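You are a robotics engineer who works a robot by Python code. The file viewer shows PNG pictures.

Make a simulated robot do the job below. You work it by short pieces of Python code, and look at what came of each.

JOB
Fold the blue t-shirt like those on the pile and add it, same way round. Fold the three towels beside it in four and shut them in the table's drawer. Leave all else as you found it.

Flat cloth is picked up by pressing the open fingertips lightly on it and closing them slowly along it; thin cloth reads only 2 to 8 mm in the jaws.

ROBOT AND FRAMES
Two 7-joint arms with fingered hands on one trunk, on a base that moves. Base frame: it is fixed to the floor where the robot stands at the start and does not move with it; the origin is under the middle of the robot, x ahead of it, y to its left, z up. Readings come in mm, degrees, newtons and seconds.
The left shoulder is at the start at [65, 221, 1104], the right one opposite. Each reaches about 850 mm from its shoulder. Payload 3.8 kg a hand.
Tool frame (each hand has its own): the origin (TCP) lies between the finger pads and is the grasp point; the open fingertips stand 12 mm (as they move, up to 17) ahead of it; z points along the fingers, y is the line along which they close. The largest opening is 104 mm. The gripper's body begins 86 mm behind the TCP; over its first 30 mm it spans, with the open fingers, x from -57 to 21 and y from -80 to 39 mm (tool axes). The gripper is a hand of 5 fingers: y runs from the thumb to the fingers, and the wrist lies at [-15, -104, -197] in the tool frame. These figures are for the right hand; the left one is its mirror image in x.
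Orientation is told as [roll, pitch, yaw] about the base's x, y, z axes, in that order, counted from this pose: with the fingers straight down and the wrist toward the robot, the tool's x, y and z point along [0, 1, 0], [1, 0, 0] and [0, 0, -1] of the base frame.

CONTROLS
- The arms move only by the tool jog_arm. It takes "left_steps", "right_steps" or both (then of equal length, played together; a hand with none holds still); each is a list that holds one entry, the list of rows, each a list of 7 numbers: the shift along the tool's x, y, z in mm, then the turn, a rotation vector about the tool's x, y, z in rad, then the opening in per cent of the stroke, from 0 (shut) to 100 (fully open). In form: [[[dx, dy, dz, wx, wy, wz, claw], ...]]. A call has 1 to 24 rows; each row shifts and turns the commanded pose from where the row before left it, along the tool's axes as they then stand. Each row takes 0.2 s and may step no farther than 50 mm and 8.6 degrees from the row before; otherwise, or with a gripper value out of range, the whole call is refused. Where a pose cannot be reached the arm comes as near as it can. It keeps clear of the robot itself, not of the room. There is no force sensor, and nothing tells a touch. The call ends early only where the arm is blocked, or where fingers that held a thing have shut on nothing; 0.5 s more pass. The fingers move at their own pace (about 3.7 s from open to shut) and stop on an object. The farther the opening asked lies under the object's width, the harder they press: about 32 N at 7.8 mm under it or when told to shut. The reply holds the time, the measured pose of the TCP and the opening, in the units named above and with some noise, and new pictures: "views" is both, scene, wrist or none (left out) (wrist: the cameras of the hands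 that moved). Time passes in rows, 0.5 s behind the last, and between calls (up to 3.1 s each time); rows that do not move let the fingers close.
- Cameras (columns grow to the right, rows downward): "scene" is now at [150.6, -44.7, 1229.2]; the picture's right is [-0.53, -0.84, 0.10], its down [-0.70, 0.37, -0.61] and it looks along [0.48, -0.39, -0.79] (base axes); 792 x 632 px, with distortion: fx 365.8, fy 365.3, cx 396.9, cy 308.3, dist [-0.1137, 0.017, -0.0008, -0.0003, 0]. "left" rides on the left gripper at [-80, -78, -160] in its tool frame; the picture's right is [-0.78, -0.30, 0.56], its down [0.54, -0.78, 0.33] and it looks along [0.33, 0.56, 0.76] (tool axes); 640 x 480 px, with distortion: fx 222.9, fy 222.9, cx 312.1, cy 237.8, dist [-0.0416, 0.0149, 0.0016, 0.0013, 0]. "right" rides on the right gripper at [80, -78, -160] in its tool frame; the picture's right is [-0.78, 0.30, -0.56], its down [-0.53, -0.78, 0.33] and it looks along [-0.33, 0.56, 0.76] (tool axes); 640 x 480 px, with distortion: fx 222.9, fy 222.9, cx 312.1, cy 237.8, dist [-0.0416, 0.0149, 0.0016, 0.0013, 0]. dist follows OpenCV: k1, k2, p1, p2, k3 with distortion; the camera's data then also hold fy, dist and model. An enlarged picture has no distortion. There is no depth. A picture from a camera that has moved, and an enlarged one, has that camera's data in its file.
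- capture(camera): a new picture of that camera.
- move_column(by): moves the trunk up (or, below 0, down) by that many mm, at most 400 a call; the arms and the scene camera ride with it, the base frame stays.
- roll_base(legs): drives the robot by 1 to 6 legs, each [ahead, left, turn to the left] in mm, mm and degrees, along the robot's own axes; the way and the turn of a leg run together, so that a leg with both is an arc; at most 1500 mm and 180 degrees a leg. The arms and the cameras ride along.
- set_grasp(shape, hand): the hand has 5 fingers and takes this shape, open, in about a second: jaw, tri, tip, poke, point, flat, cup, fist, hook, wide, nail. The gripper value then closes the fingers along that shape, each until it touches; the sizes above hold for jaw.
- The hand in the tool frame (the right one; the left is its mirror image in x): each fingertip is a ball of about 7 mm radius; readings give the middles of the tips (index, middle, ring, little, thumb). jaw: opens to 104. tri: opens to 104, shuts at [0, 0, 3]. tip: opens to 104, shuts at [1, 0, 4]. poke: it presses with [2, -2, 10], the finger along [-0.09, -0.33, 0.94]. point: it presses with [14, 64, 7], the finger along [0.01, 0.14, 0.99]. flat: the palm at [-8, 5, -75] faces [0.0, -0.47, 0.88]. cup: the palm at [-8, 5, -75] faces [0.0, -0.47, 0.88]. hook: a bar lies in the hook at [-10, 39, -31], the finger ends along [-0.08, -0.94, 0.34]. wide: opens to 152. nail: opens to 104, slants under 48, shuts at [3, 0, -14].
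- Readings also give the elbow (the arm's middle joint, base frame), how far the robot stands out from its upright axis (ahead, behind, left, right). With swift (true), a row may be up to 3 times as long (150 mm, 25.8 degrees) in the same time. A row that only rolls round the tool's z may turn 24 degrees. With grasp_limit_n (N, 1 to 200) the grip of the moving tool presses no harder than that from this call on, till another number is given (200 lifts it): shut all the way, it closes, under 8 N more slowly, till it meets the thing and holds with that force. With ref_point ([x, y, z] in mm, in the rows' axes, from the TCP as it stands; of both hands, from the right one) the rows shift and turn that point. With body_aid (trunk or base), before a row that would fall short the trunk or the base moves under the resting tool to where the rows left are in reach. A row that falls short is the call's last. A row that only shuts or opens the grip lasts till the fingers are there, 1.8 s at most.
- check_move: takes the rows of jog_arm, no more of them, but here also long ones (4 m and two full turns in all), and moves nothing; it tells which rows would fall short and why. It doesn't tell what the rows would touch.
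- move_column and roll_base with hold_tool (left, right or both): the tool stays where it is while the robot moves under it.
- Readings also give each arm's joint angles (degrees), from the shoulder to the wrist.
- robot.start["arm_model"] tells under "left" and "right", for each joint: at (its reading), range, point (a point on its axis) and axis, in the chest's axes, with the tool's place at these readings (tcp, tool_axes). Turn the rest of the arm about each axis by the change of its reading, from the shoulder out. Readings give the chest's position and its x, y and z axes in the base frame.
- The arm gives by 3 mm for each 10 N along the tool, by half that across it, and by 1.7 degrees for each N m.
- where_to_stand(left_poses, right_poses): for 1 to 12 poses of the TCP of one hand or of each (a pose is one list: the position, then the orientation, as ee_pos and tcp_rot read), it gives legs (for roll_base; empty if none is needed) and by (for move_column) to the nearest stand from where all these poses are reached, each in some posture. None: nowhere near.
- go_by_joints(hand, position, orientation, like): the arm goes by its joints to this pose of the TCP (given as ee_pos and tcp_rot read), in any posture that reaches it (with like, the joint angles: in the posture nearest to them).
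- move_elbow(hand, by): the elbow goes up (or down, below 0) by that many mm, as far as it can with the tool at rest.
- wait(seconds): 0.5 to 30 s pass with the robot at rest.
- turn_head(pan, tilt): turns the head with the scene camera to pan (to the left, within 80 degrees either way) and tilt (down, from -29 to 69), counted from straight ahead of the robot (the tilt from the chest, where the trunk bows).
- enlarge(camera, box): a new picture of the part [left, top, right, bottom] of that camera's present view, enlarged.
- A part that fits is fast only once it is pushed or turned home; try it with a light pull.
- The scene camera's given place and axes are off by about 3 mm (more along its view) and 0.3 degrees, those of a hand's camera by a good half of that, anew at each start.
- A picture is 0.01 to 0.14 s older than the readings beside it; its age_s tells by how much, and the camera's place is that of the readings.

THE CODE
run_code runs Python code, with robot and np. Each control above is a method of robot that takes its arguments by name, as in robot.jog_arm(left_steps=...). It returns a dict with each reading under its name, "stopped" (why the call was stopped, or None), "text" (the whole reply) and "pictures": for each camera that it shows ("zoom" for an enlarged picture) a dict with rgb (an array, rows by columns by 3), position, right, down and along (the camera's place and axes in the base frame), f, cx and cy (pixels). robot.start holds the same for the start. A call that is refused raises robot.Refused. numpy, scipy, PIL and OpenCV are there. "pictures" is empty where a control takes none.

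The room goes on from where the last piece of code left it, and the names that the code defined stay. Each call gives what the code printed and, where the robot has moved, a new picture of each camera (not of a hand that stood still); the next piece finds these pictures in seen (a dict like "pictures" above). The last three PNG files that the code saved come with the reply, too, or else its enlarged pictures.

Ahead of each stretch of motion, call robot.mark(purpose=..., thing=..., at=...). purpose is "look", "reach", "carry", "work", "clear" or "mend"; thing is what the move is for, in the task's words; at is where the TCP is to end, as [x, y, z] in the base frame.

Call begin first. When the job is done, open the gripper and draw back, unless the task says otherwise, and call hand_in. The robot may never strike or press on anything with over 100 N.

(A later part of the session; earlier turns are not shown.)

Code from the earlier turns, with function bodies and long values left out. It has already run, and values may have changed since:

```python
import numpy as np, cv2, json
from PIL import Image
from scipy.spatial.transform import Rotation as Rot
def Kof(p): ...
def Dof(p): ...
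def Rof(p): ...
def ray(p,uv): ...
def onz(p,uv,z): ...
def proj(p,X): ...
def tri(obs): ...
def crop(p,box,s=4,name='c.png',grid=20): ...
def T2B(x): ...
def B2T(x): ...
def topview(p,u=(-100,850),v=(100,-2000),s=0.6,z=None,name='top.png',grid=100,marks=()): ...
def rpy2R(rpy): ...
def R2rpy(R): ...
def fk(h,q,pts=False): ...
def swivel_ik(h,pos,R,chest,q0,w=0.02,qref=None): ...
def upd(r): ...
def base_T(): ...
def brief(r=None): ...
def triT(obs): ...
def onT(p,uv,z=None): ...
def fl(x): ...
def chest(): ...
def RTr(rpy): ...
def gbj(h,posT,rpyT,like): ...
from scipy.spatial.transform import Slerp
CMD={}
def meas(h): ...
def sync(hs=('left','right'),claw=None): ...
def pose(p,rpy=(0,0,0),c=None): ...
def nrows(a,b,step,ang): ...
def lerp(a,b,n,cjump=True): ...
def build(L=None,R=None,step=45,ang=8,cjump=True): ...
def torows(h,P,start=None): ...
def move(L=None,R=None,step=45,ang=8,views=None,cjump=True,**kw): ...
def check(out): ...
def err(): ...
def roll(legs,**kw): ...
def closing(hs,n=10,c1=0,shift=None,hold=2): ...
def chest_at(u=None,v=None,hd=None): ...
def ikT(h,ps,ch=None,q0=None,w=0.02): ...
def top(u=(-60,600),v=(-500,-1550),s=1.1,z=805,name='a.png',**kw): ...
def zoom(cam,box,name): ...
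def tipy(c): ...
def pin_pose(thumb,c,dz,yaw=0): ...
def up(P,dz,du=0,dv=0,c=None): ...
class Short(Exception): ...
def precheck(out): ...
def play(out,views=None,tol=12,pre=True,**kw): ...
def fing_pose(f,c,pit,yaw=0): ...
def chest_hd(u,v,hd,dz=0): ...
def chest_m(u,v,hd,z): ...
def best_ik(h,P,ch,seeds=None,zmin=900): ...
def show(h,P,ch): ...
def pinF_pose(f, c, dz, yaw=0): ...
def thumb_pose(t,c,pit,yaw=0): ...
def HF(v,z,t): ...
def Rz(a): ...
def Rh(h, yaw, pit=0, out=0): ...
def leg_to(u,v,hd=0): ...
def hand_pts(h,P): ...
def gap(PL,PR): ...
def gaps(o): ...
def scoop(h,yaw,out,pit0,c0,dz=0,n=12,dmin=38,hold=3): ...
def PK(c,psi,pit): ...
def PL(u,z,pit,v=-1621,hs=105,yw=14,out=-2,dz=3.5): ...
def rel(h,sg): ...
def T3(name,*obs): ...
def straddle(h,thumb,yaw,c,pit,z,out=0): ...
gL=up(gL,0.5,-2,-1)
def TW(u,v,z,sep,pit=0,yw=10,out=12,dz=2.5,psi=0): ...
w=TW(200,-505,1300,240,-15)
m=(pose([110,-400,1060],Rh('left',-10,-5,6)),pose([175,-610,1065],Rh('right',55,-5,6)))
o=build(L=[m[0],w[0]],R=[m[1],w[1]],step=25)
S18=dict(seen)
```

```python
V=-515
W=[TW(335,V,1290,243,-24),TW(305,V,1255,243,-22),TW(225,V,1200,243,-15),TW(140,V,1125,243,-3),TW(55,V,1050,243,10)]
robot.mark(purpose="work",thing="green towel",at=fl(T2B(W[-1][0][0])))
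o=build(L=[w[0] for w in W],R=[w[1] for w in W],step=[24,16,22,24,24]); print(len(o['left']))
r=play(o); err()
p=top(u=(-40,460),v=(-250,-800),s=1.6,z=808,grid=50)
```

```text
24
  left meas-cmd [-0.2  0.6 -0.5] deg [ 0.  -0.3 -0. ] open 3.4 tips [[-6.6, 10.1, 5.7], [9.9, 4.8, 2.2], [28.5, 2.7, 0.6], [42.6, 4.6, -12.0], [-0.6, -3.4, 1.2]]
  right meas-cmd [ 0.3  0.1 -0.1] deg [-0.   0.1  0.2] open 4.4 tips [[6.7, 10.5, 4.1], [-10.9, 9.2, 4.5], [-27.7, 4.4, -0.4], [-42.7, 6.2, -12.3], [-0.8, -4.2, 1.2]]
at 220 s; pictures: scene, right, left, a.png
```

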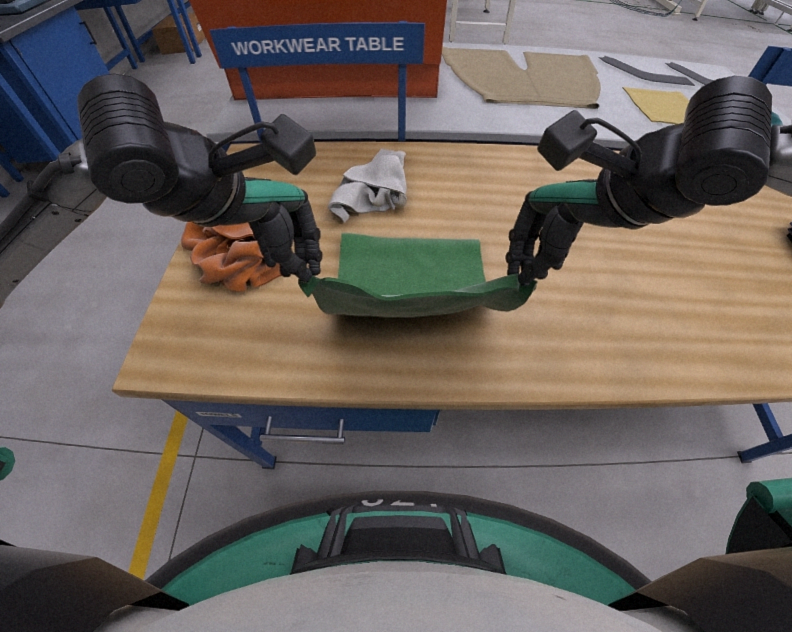

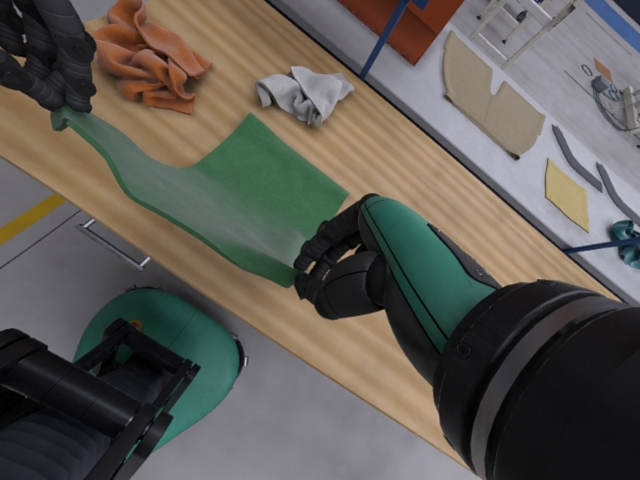

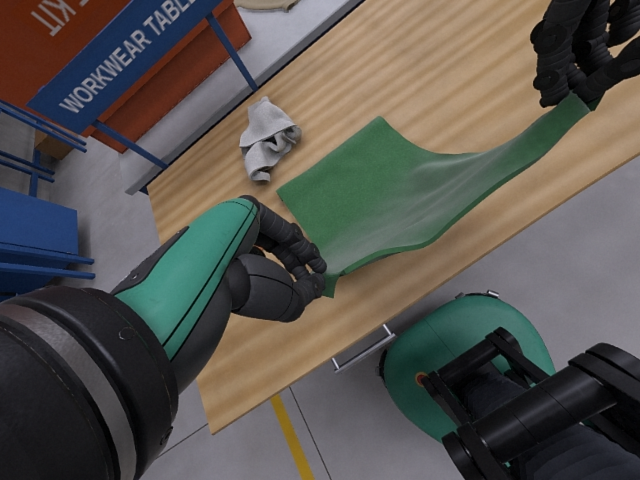

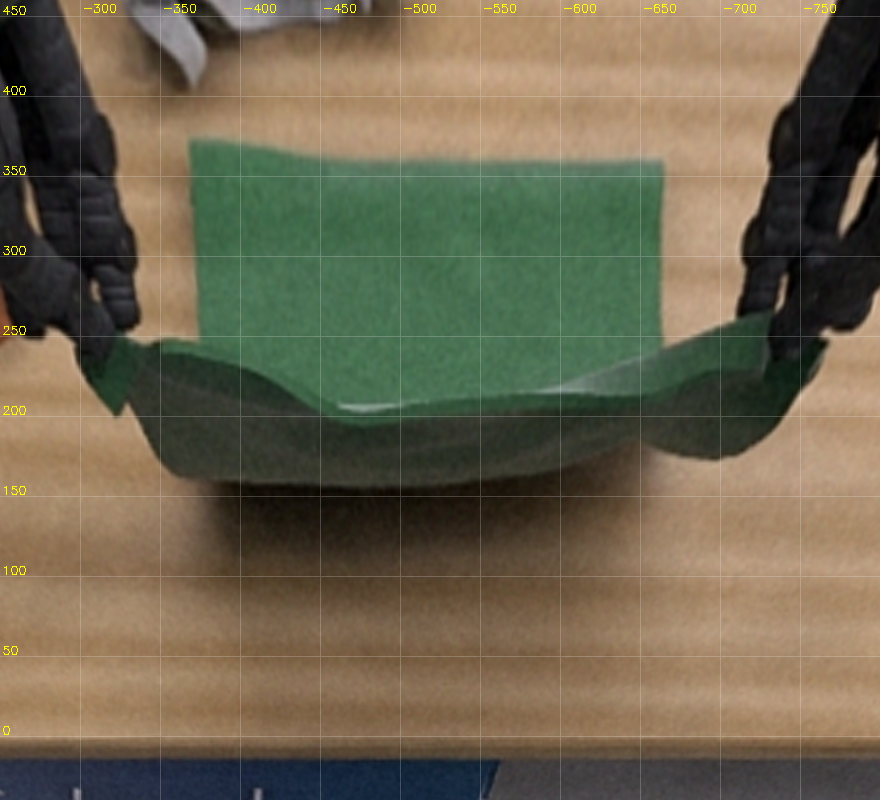

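```python
Za=zoom('scene',[325,205,495,300],'z1.png'); Zb=zoom('left',[260,100,420,220],'z2.png'); Zc=zoom('right',[210,95,370,215],'z3.png')
```

```text
at 221 s; pictures: z1.png, z2.png, z3.png
```

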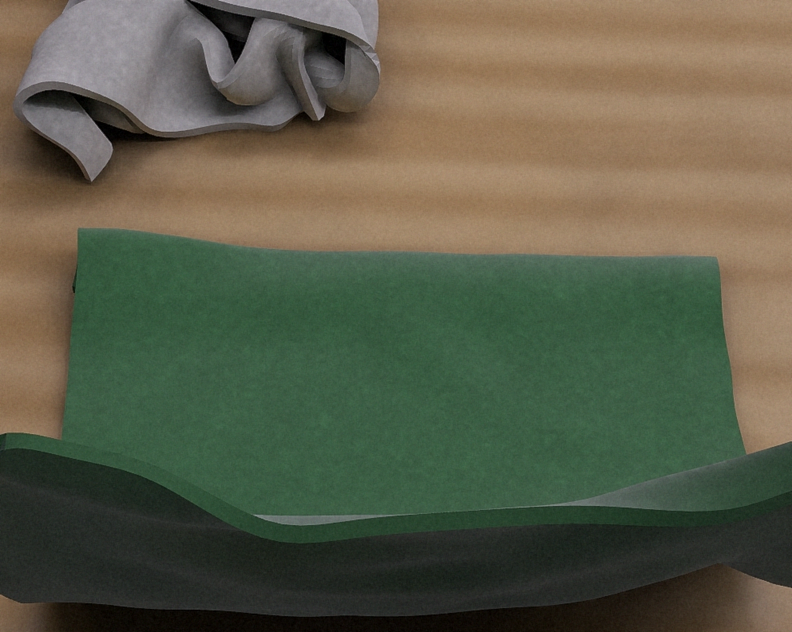

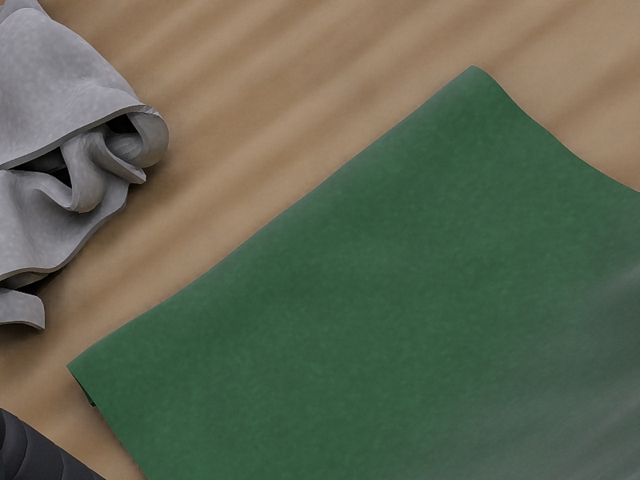

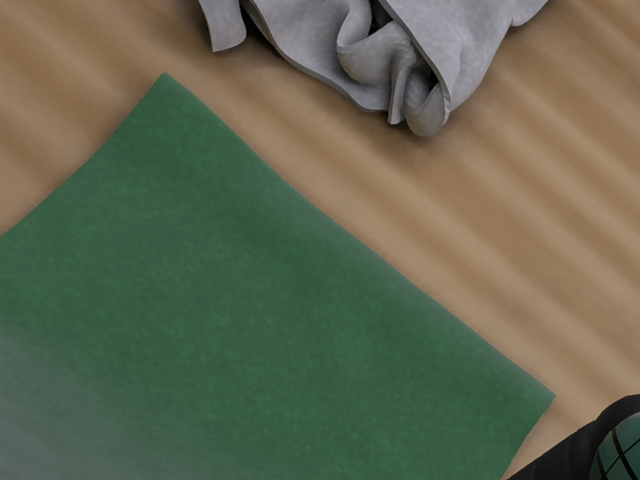

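```python
robot.mark(purpose="mend",thing="green towel",at=fl(T2B([55,V+121,1050])))
W=[TW(170,V,1190,243,-8),TW(290,V,1320,243,-22),TW(345,V,1340,243,-25)]
r=move(L=[w[0] for w in W],R=[w[1] for w in W],step=[32,30,14],views='scene'); err()
Image.fromarray(r['pictures']['scene']['rgb']).save('z1.png')
W=[TW(300,V,1308,243,-22),TW(245,V,1265,243,-17),TW(180,V,1200,243,-9),TW(110,V,1125,243,0),TW(50,V,1060,243,10)]
r=move(L=[w[0] for w in W],R=[w[1] for w in W],step=[14,16,20,22,23]); err()
p=top(u=(-40,460),v=(-250,-800),s=1.6,z=808,grid=50); Za=zoom('scene',[315,215,505,330],'z2.png')
```

```text
left meas-cmd [-1.   0.3  0.4] deg [ 0.3 -0.2 -0. ] open 3.4 tips [[-6.6, 10.1, 5.7], [9.9, 4.8, 2.2], [28.5, 2.7, 0.6], [42.6, 4.6, -12.0], [0.2, -2.7, 0.3]]
  right meas-cmd [0.8 0.7 0.1] deg [ 0.  -0.1  0. ] open 4.4 tips [[6.7, 10.5, 4.1], [-10.9, 9.2, 4.5], [-27.7, 4.4, -0.4], [-42.7, 6.2, -12.3], [-0.8, -4.2, 1.2]]
STOPPED stopped in row 20 (left hand): the held thing left the tool; the commanded pose is now the measured one
t: 229.8
left_ee_pos: [533.4, -449.1, 1123.0]
left_tcp_rot: [-11.8, -0.1, -33.1]
left_opening: 0.0
left_shape: jaw
left_fingertips: [[-6.9, 5.5, 3.4], [11.2, 4.1, 2.9], [29.1, 3.4, 0.9], [43.3, 6.2, -12.3], [0.8, -4.5, 3.1]]
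left_joint angles: [56.5, 48.1, -36.7, 131.6, 60.4, -93.3, 55.6]
left_elbow: [462.1, -68.1, 1134.9]
right_ee_pos: [438.4, -673.0, 1127.8]
right_tcp_rot: [11.9, 0.2, -13.0]
right_opening: 4.4
right_shape: jaw
right_fingertips: [[6.7, 10.5, 4.1], [-10.9, 9.2, 4.5], [-27.7, 4.4, -0.4], [-42.7, 6.2, -12.3], [-0.8, -4.2, 1.2]]
right_joint angles: [105.2, 71.2, -87.0, 132.9, 78.2, -67.8, 60.8]
right_elbow: [59.0, -891.9, 1267.0]
left joints allow a turn about the tool's z of: [220.0, -120.0]
right joints allow a turn about the tool's z of: [150.0, -210.0]
trunk travel left (down, up): [-314.0, 143.0]
robot x, y, heading: [105.6, -387.2, -22.2]
stands out: [470.0, 370.0, 500.0, 550.0]
chest position: [96.9, -380.5, 1242.4]
chest axes: [[0.9245, -0.377, -0.0558], [0.3776, 0.926, 0.0], [0.0516, -0.0211, 0.9984]]
head pan, tilt: [0.1, 52.1]
stopped in row 20 (left hand): the held thing left the tool; the commanded pose is now the measured one
  left meas-cmd [59.   0.6 65.5] deg [ -1.5 -10.    0.1] open 0.0 tips [[-6.9, 5.5, 3.4], [11.2, 4.1, 2.9], [29.1, 3.4, 0.9], [43.3, 6.2, -12.3], [0.8, -4.5, 3.1]]
  right meas-cmd [59.9  0.3 65.3] deg [ 1.6 -9.7  0.2] open 4.4 tips [[6.7, 10.5, 4.1], [-10.9, 9.2, 4.5], [-27.7, 4.4, -0.4], [-42.7, 6.2, -12.3], [-0.8, -4.2, 1.2]]
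Traceback (most recent call last):
  File "code88", line 7, in <module>
    r=move(L=[w[0] for w in W],R=[w[1] for w in W],step=[14,16,20,22,23]); err()
  File "code16", line 40, in move
    def move(L=None,R=None,step=45,ang=8,views=None,cjump=True,**kw): return play(build(L,R,step,ang,cjump),views,**kw)
                                                                             ~~~~^^^^^^^^^^^^^^^^^^^^^^^^^^^^^^^^^^^^^^
  File "code33", line 22, in play
    print('STOPPED',r['stopped']); print(r['text']); err(); sync(tuple(out)); raise Short('fell short')
                                                                              ^^^^^^^^^^^^^^^^^^^^^^^^^
Short: fell short
at 230 s; pictures: scene, right, left, z1.png
```

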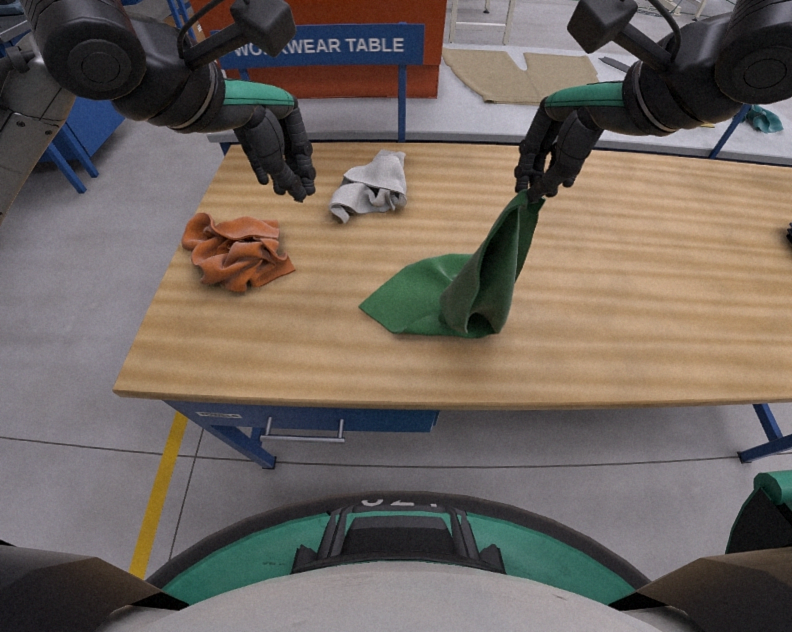

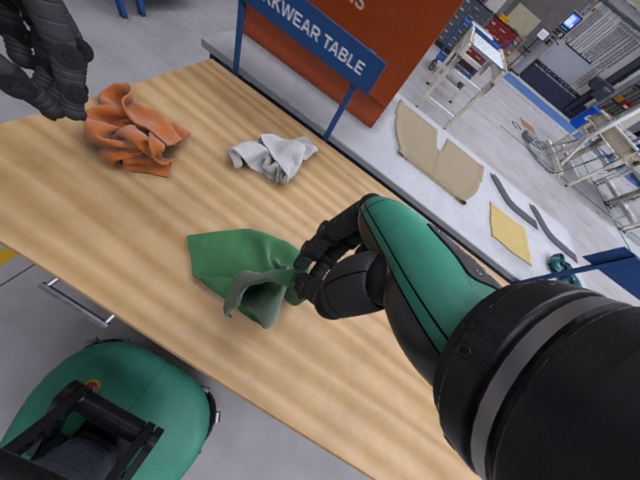

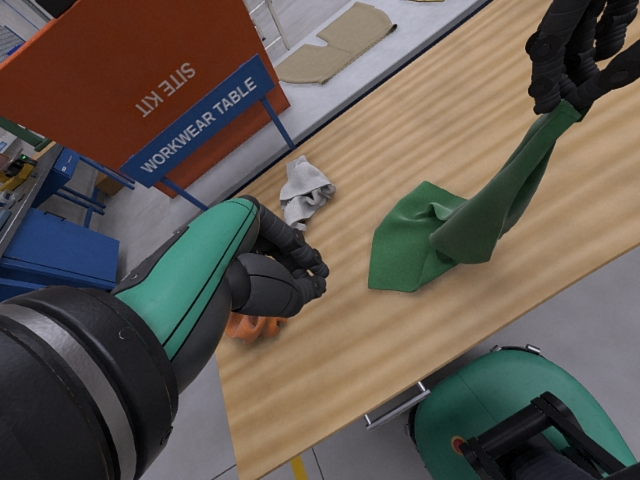

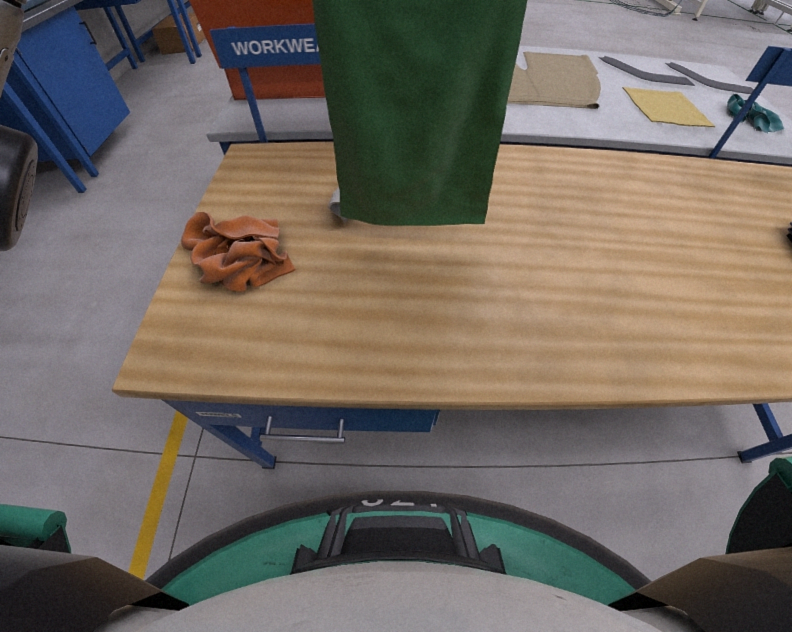

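```python
sync(); CMD['right']=(CMD['right'][0],CMD['right'][1],0.)
S19=dict(seen)
Gs=zoom('scene',[350,175,560,345],'z1.png'); Gl=zoom('left',[355,90,625,300],'z2.png'); Gr=zoom('right',[175,215,335,335],'z3.png')
```

```text
at 233 s; pictures: z1.png, z2.png, z3.png
```

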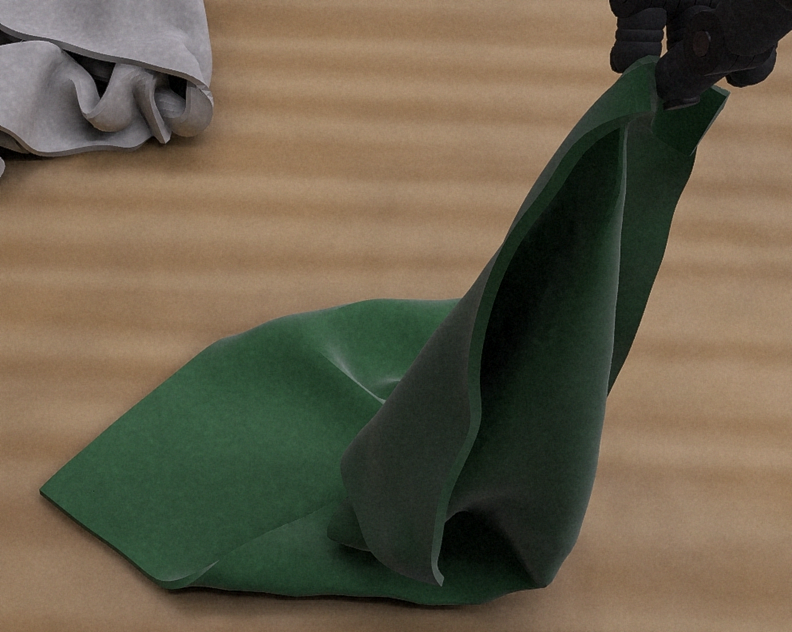

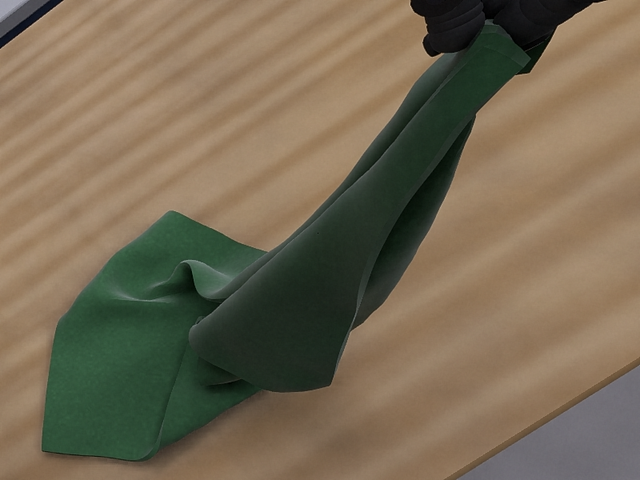

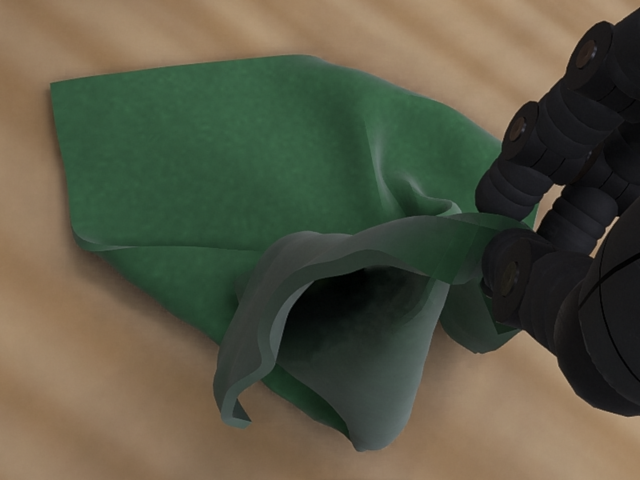

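```python
T3('A',(Gs,(440,585)),(Gl,(333,385)),(Gr,(250,424))); T3('side',(Gs,(342,470)),(Gl,(188,330)))
def Rzy(z,y):
    z=np.array(z,float); z/=np.linalg.norm(z); y=np.array(y,float); y=y-z*(y@z); y/=np.linalg.norm(y); return np.c_[np.cross(y,z),y,z]
Rp=pose([290,-500,1300],Rh('right',-22,-20,12),0)
Lp=pose([130,-370,1075],Rzy([0.72,-0.5,-0.45],[0.57,0.82,0]),55)
show('left',Lp,chest_at()); show('right',Rp,chest_at())
robot.mark(purpose="mend",thing="green towel",at=fl(T2B(Lp[0])))
o=build(L=[Lp],R=[Rp],step=18,ang=6); print(len(o['left']),min(gaps(o)))
r=play(o); err()
```

```text
A [  78.8 -609.5  892.3] [5.6 6.2 6.7]
side [ 170.1 -579.8  854.8] [10.1 10.1]
   left [ 130. -370. 1075.] [-63.  -0.  55.] margin -79 q [-16. -18. -18. 144. -28. -57.  73.] elb [-347. -379.  972.]
   right [ 290. -500. 1300.] [ 12. -20. -22.] margin 26 q [119.  18. -88.  84.  56. -89.  88.] elb [ -16. -781. 1364.]
16 107
left hand would fall short: row 8, 9, 10, 11, 12 (row 8: joint 4 at its end (1 is at the shoulder); short by 3.0 mm and 4.0 degrees; the last pose is in reach with the trunk moved by 50.0 mm; with body_aid the robot looks for a place from which the rows are in reach)
left fingertips at the last pose, as now bent (base frame): [[570.0, -439.0, 1079.0], [564.0, -432.0, 1063.0], [559.0, -424.0, 1049.0], [551.0, -407.0, 1042.0], [559.0, -440.0, 1074.0]]
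right fingertips at the last pose, as now bent (base frame): [[670.0, -621.0, 1301.0], [658.0, -633.0, 1297.0], [644.0, -642.0, 1297.0], [630.0, -654.0, 1305.0], [655.0, -616.0, 1298.0]]
Traceback (most recent call last):
  File "code90", line 10, in <module>
    r=play(o); err()
  File "code33", line 11, in play
    if not ok: print(t); raise Short('precheck')
                         ^^^^^^^^^^^^^^^^^^^^^^^
Short: precheck
at 233 s; pictures: scene
```

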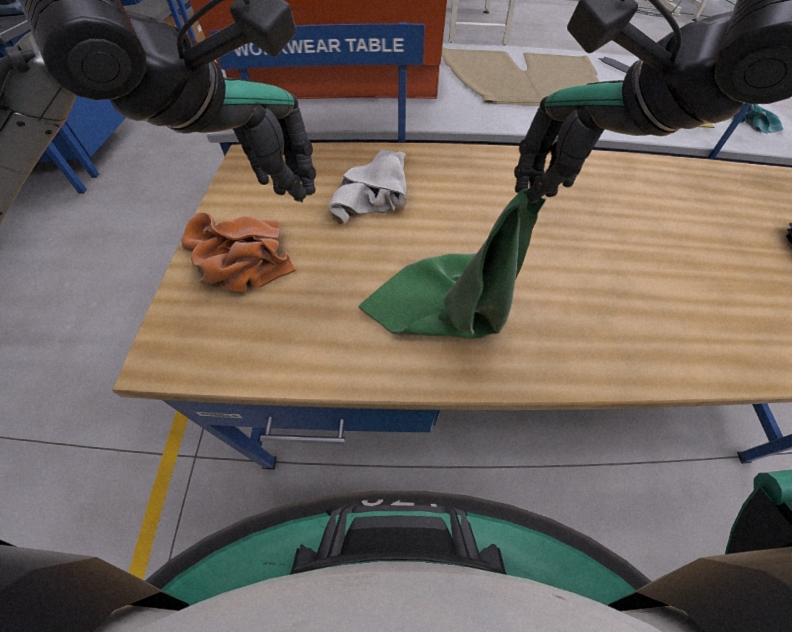

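```python
Lp=pose([195,-335,1110],Rzy([0.72,-0.5,-0.45],[0.57,0.82,0]),55)
show('left',Lp,chest_at())
o=build(L=[Lp],R=[Rp],step=18,ang=6); print(len(o['left']),min(gaps(o)))
r=play(o); err()
```

```text
left [ 195. -335. 1110.] [-63.  -0.  55.] margin 5 q [ 29.  53. -36. 139.   3. -78. 134.] elb [-184.  -55. 1080.]
16 107
  left meas-cmd [-0.5  0.  -0.2] deg [-0.3 -0.2 -0.1] open 57.1 tips [[-6.1, 35.5, 4.4], [10.7, 35.3, 3.6], [27.3, 35.4, 0.4], [42.6, 37.8, -11.6], [-0.1, -37.4, 3.4]]
  right meas-cmd [-0.7 -0.7  0.7] deg [ 0.  -0.1  0.1] open 4.4 tips [[6.7, 10.5, 4.1], [-10.6, 10.1, 4.0], [-27.7, 4.4, -0.4], [-42.7, 6.2, -12.3], [-0.7, -4.0, 0.9]]
at 237 s; pictures: scene, right, left
```

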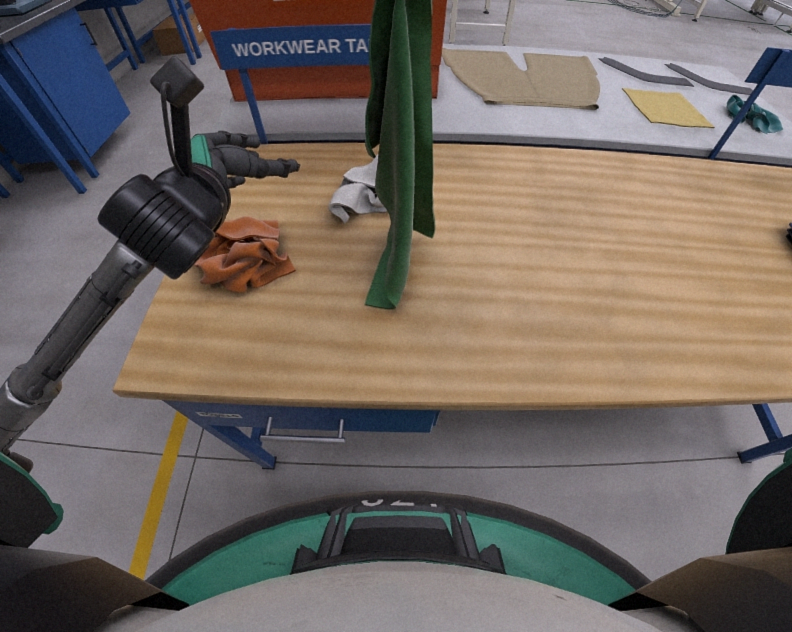

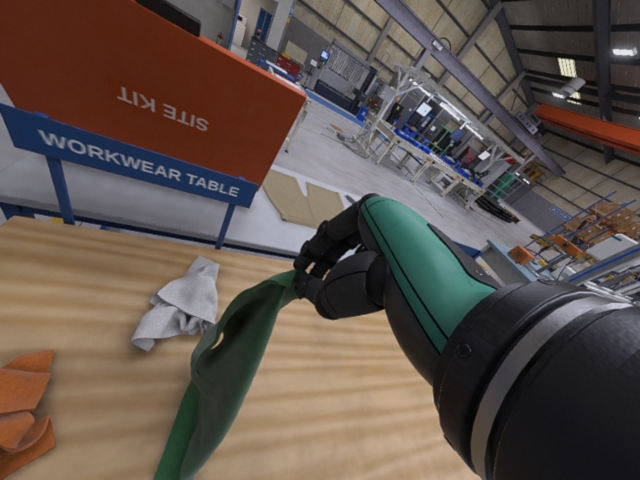

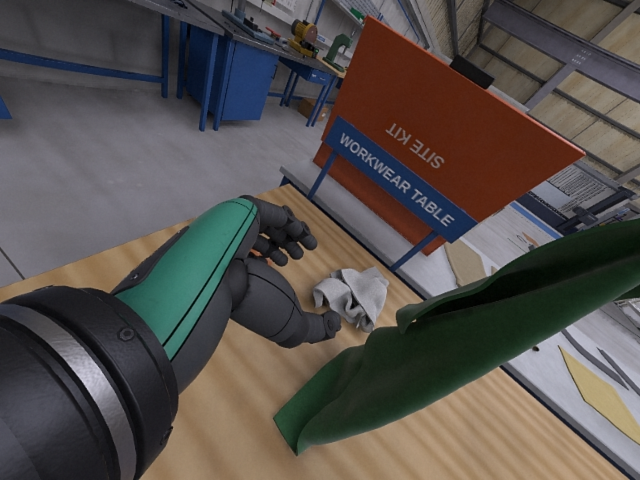

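```python
Gs=zoom('scene',[310,40,480,176],'z1.png'); Gl=zoom('left',[360,220,600,400],'z2.png'); Gr=zoom('right',[140,255,340,405],'z3.png')
```

```text
at 241 s; pictures: z1.png, z2.png, z3.png
```

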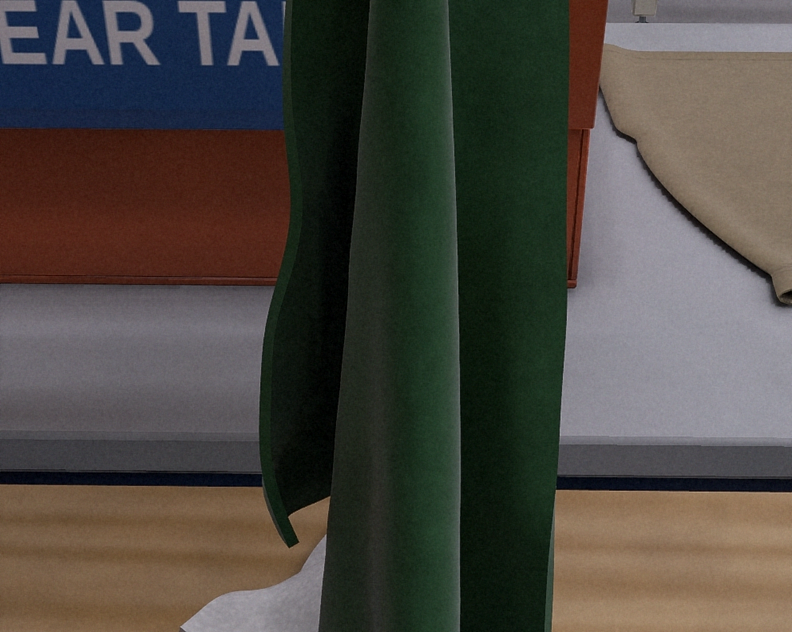

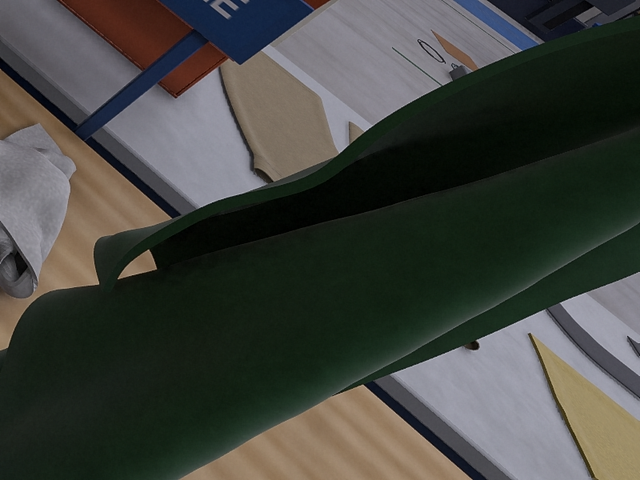

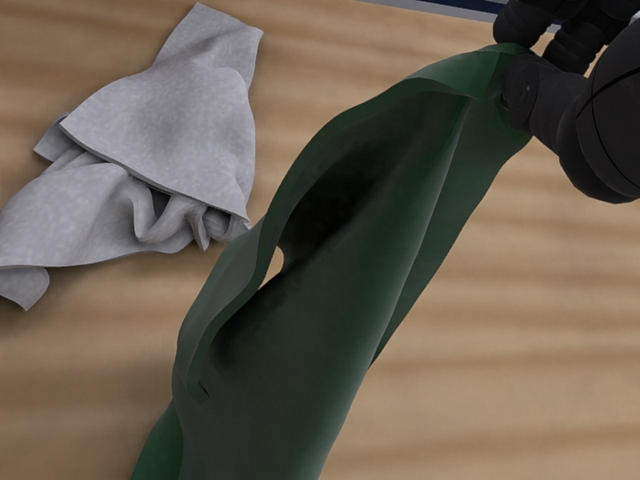

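```python
A=T3('A',(Gs,(293,545)),(Gl,(104,289)),(Gr,(205,392)))
def curve3(pa,ca,pb,cb):
    cb=np.array(cb,float); d=np.r_[0,np.cumsum(np.linalg.norm(np.diff(cb,axis=0),axis=1))]; t=np.linspace(0,d[-1],120)
    C=np.c_[np.interp(t,d,cb[:,0]),np.interp(t,d,cb[:,1])]; out=[]
    for uv in ca:
        res=[triT([(pa,uv),(pb,tuple(c))]) for c in C]; k=int(np.argmin([e.sum() for X,e in res])); print(uv,C[k],*res[k]); out.append(res[k][0])
    return np.array(out)
E=curve3(Gs,[(272,490),(266,420),(272,330),(293,235),(290,120)],Gl,[(104,289),(120,262),(150,238),(200,215),(260,195),(330,170),(365,140),(430,100),(520,62),(630,22)])
print('tube left silhouette'); E2=curve3(Gs,[(325,540),(335,440),(345,300)],Gl,[(20,305),(100,285),(160,270),(300,235),(450,190),(630,130)])
print('flap bottom far'); T3('f',(Gs,(330,497)),(Gl,(152,248)))
```

```text
A [ 283.2 -452.9 1053.2] [2.4 2.2 3.9]
(272, 490) [127.  256.4] [ 286.1 -444.5 1073.3] [0.2 0.2]
(266, 420) [164.4 231.4] [ 288.5 -443.9 1096.4] [0. 0.]
(272, 330) [225.  206.7] [ 290.2 -447.8 1124.5] [0.1 0.1]
(293, 235) [296.4 182. ] [ 296.6 -455.7 1149.7] [0.2 0.2]
(290, 120) [372.6 135.3] [ 301.6 -456.3 1179.1] [0.2 0.2]
tube left silhouette
(325, 540) [118.4 280.4] [ 302.4 -460.9 1044.7] [0.3 0.3]
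(335, 440) [185.6 263.6] [ 298.4 -466.1 1084.1] [0.2 0.2]
(345, 300) [294.4 236.4] [ 291.4 -471.5 1133.7] [0.2 0.2]
flap bottom far
f [ 319.7 -463.3 1056. ] [4.6 4.6]
at 241 s; pictures: none, as the robot has not moved
```

```python
Rg=Rzy([0.85,-0.42,-0.3],[0.44,0.9,0]); th=np.array([312,-466,1074.]); c=36
g=(th-Rg@[0,-tipy(c),3],Rg,c); pre=(g[0]-Rg[:,2]*75,Rg,c)
show('left',pre,chest_at()); show('left',g,chest_at())
robot.mark(purpose="mend",thing="green towel",at=fl(T2B(g[0])))
o=build(L=[pre,g],step=[18,11],ang=6); print(min(gaps(o)))
r=play(o); err()
Gs=zoom('scene',[310,70,480,206],'z1.png'); Gl=zoom('left',[230,170,470,350],'z2.png')
```

```text
left [ 257. -410. 1097.] [-72.   0.  64.] margin 24 q [ 17.   7. -30. 120. -35. -69. 119.] elb [-188. -259.  964.]
   left [ 321. -441. 1075.] [-72.   0.  64.] margin 35 q [ 33.  12. -41. 102. -32. -69. 135.] elb [-120. -237. 1001.]
110
  left meas-cmd [-0.1  0.3 -0.4] deg [-0.3 -0.  -0. ] open 37.1 tips [[-6.0, 25.6, 4.1], [10.6, 26.2, 4.6], [28.7, 26.1, 0.0], [43.1, 29.0, -12.3], [0.4, -27.1, 3.4]]
  right meas-cmd [-0.2 -0.5  0.6] deg [ 0.  -0.2  0.1] open 4.4 tips [[6.7, 10.5, 4.1], [-10.6, 10.1, 4.0], [-27.7, 4.4, -0.4], [-42.7, 6.2, -12.3], [-0.7, -4.0, 0.9]]
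at 245 s; pictures: scene, left, z1.png, z2.png
```

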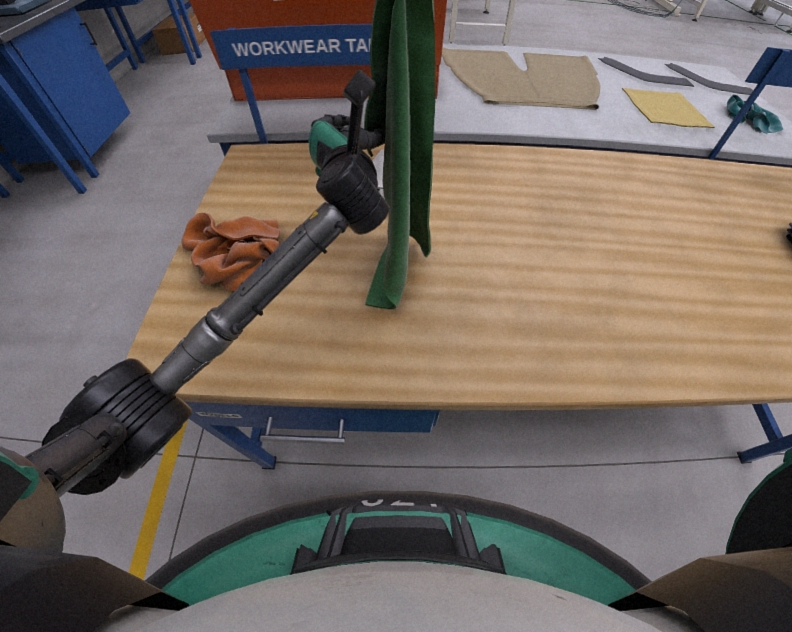

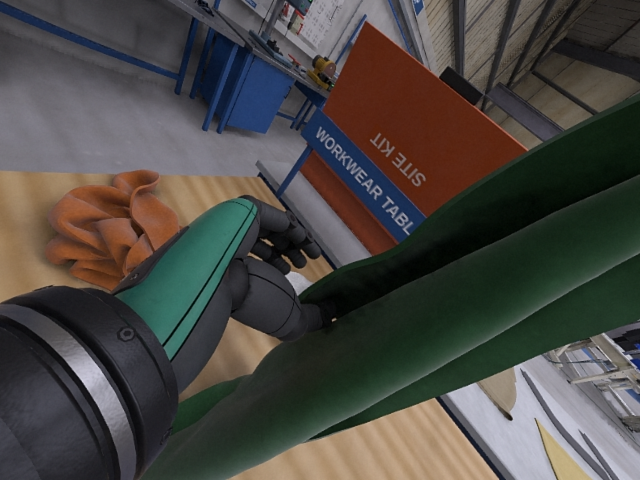

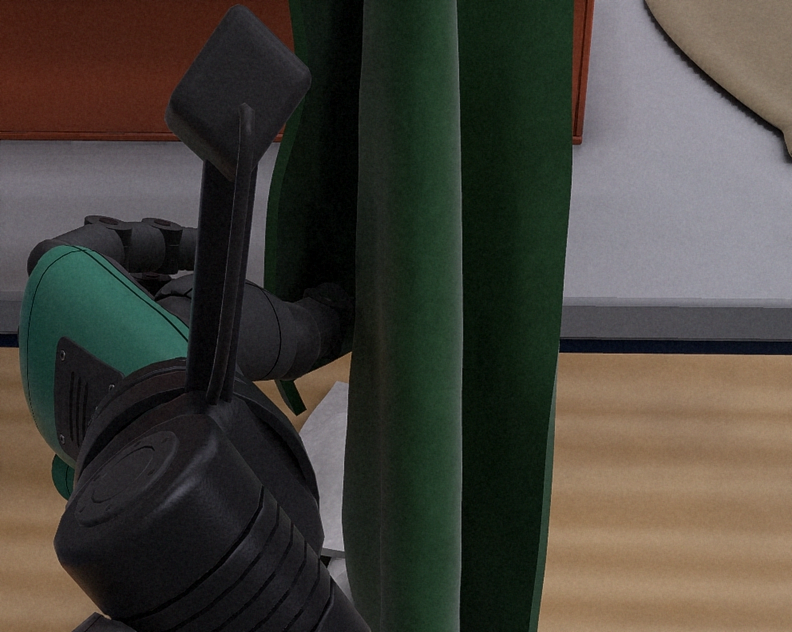

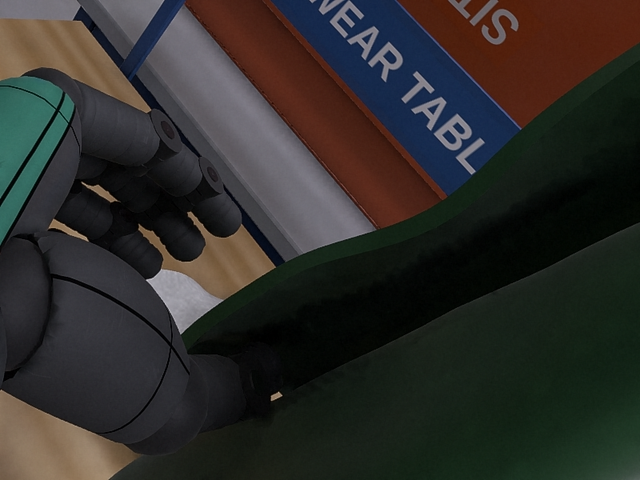

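```python
robot.mark(purpose="mend",thing="green towel",at=fl(T2B([320,-395,1335])))
r=play(closing(('left',),n=8,hold=2,shift={'left':-Rg[:,1]*10}),grasp_limit_n=15); err()
w=TW(335,V,1335,228,-25,yw=10,out=10)
s=Slerp([0,1],Rot.from_matrix([Rg,w[0][1]]))
L=[pose([318,-405,1130],s(0.25).as_matrix()),pose([322,-385,1220],s(0.6).as_matrix()),w[0]]
R=[pose([298,-520,1305],Rh('right',-12,-22,12)),pose([315,-572,1320],Rh('right',0,-24,11)),w[1]]
print([round(np.linalg.norm(a[0]-b[0])) for a,b in zip(L,R)])
o=build(L=L,R=R,step=18,ang=6); print(len(o['left']),min(gaps(o)))
r=play(o); err()
```

```text
left meas-cmd [ 0.1  1.2 -0.3] deg [-0.3 -0.  -0. ] open 0.0 tips [[-6.5, 4.2, 5.8], [11.1, 3.8, 5.1], [28.3, 0.2, -0.4], [43.4, 1.9, -13.6], [0.3, -11.3, 4.9]]
  right meas-cmd [-0.2 -0.4  0.7] deg [ 0.  -0.2  0.1] open 4.4 tips [[6.7, 10.5, 4.1], [-10.6, 10.1, 4.0], [-27.7, 4.4, -0.4], [-42.7, 6.2, -12.3], [-0.7, -4.0, 0.9]]
[210, 212, 228]
17 86
  left meas-cmd [-0.5  0.5 -0.5] deg [ 0.  -0.3 -0.1] open 0.0 tips [[-11.2, 3.2, 4.0], [11.1, 3.8, 5.1], [28.3, 0.2, -0.4], [43.4, 1.9, -13.6], [-2.1, -9.7, 4.4]]
  right meas-cmd [ 1.   0.4 -1.2] deg [ 0.3  0.3 -0.1] open 4.8 tips [[5.7, 10.0, 4.4], [-11.3, 8.4, 3.6], [-27.7, 4.4, -0.4], [-42.7, 6.2, -12.3], [-0.7, -4.0, 0.9]]
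at 253 s; pictures: scene, right, left
```

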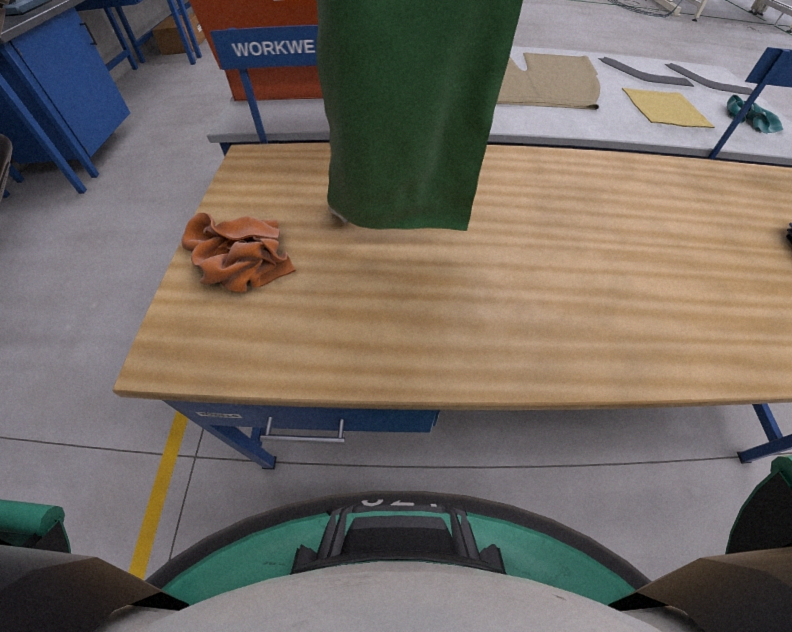

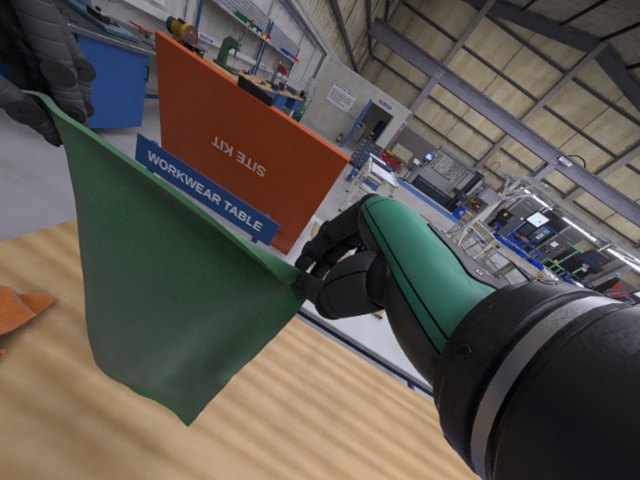

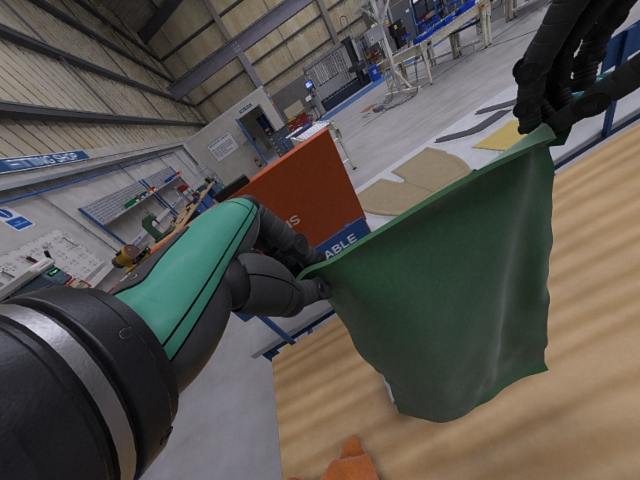

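```python
robot.mark(purpose="work",thing="green towel",at=fl(T2B([58,V+110,1058])))
W=[TW(325,V,1312,219,-24,out=10),TW(280,V,1272,219,-20,out=10),TW(215,V,1215,219,-13,out=10),TW(135,V,1135,219,-3,out=10),TW(58,V,1058,219,10,out=10)]
r=move(L=[w[0] for w in W],R=[w[1] for w in W],step=[13,20,22,24,24]); err()
p=top(u=(-40,460),v=(-250,-800),s=1.6,z=808,grid=50); Za=zoom('scene',[315,215,505,330],'z2.png'); Zb=zoom('left',[260,100,460,250],'z3.png')
```

```text
left meas-cmd [-0.2  0.7 -0.9] deg [-0.  -0.2 -0.1] open 0.0 tips [[-11.8, 2.4, 3.9], [10.6, 2.9, 5.1], [28.3, 0.2, -0.4], [43.4, 1.9, -13.6], [-2.1, -9.7, 4.4]]
  right meas-cmd [-0.2 -0.5 -0.1] deg [0.3 0.1 0. ] open 4.8 tips [[5.7, 10.0, 4.4], [-11.3, 8.4, 3.6], [-27.7, 4.4, -0.4], [-42.7, 6.2, -12.3], [-0.7, -4.0, 0.9]]
at 258 s; pictures: scene, right, left, a.png, z2.png, z3.png
```

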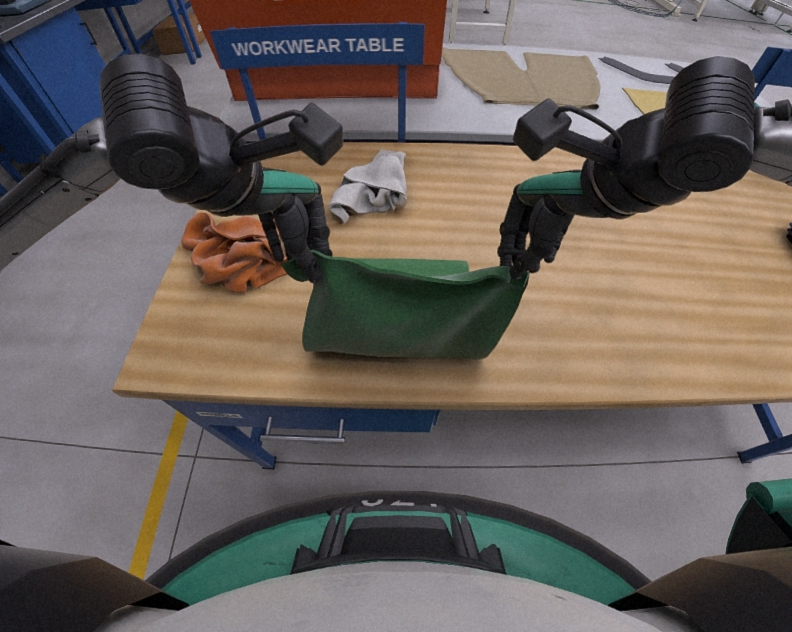

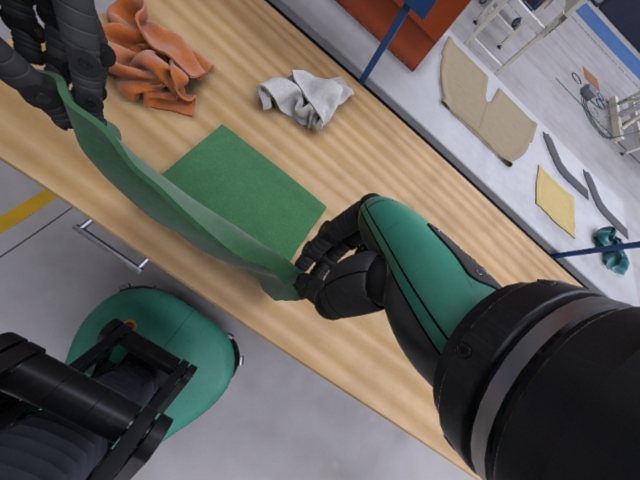

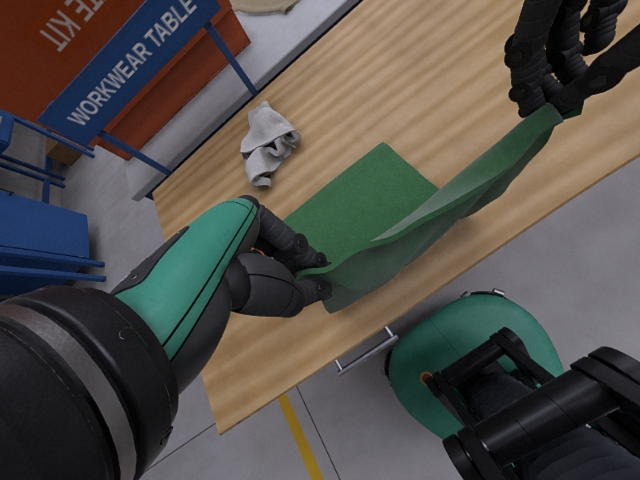

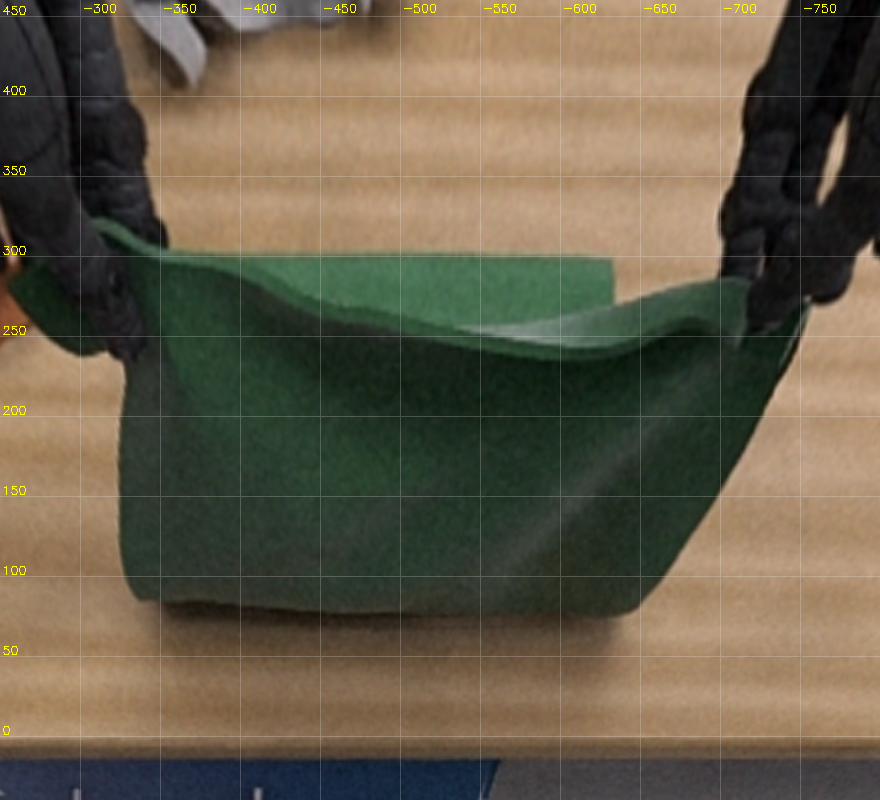

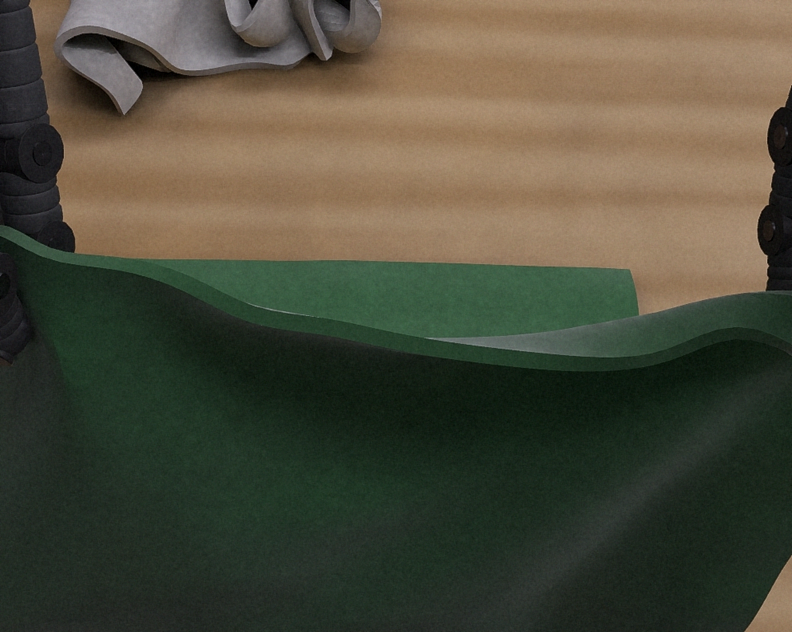

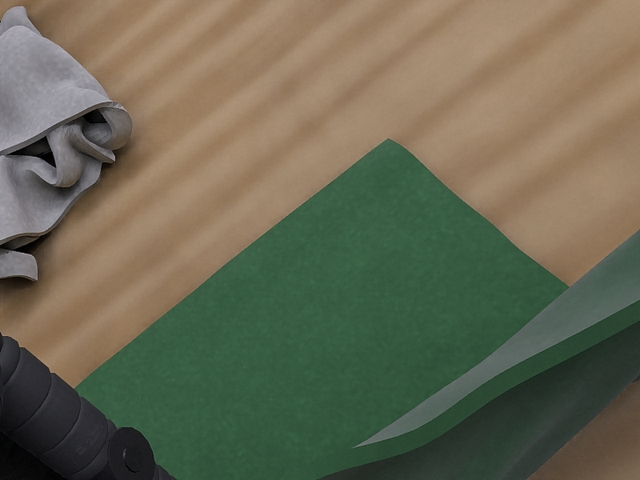

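```python
S20=dict(seen)
FLc=onT(S20['right'],(222,124),810); FRc=onT(S20['left'],(384,142),806); print(FLc,FRc,onT(S20['right'],(326,207),810),onT(S20['scene'],(467,261),808))
V2=-494
W=[TW(115,-505,1010,220,16,out=8),TW(178,V2,940,221,22,out=6),TW(232,V2,875,221,26,out=5),TW(268,V2,832,221,28,out=4)]
robot.mark(purpose="work",thing="green towel",at=fl(T2B(W[-1][0][0])))
r=move(L=[w[0] for w in W],R=[w[1] for w in W],step=[20,22,20,14]); err()
p=top(u=(-40,460),v=(-250,-800),s=1.6,z=812,grid=50)
```

```text
[ 301.  -330.7  810. ] [ 292.4 -640.9  806. ] [ 300.  -627.9  810. ] [ 297.4 -633.2  808. ]
  left meas-cmd [1.1 1.1 0.4] deg [-0.1 -0.2 -0.2] open 0.0 tips [[-11.8, 2.4, 3.9], [10.6, 2.9, 5.1], [28.3, 0.2, -0.4], [43.4, 1.9, -13.6], [-2.1, -9.7, 4.4]]
  right meas-cmd [-0.1  0.4  0.2] deg [ 0.3  0.  -0. ] open 4.8 tips [[5.7, 10.0, 4.4], [-11.2, 9.4, 2.6], [-27.7, 4.4, -0.4], [-42.7, 6.2, -12.3], [-0.7, -4.0, 0.9]]
at 263 s; pictures: scene, right, left, a.png
```

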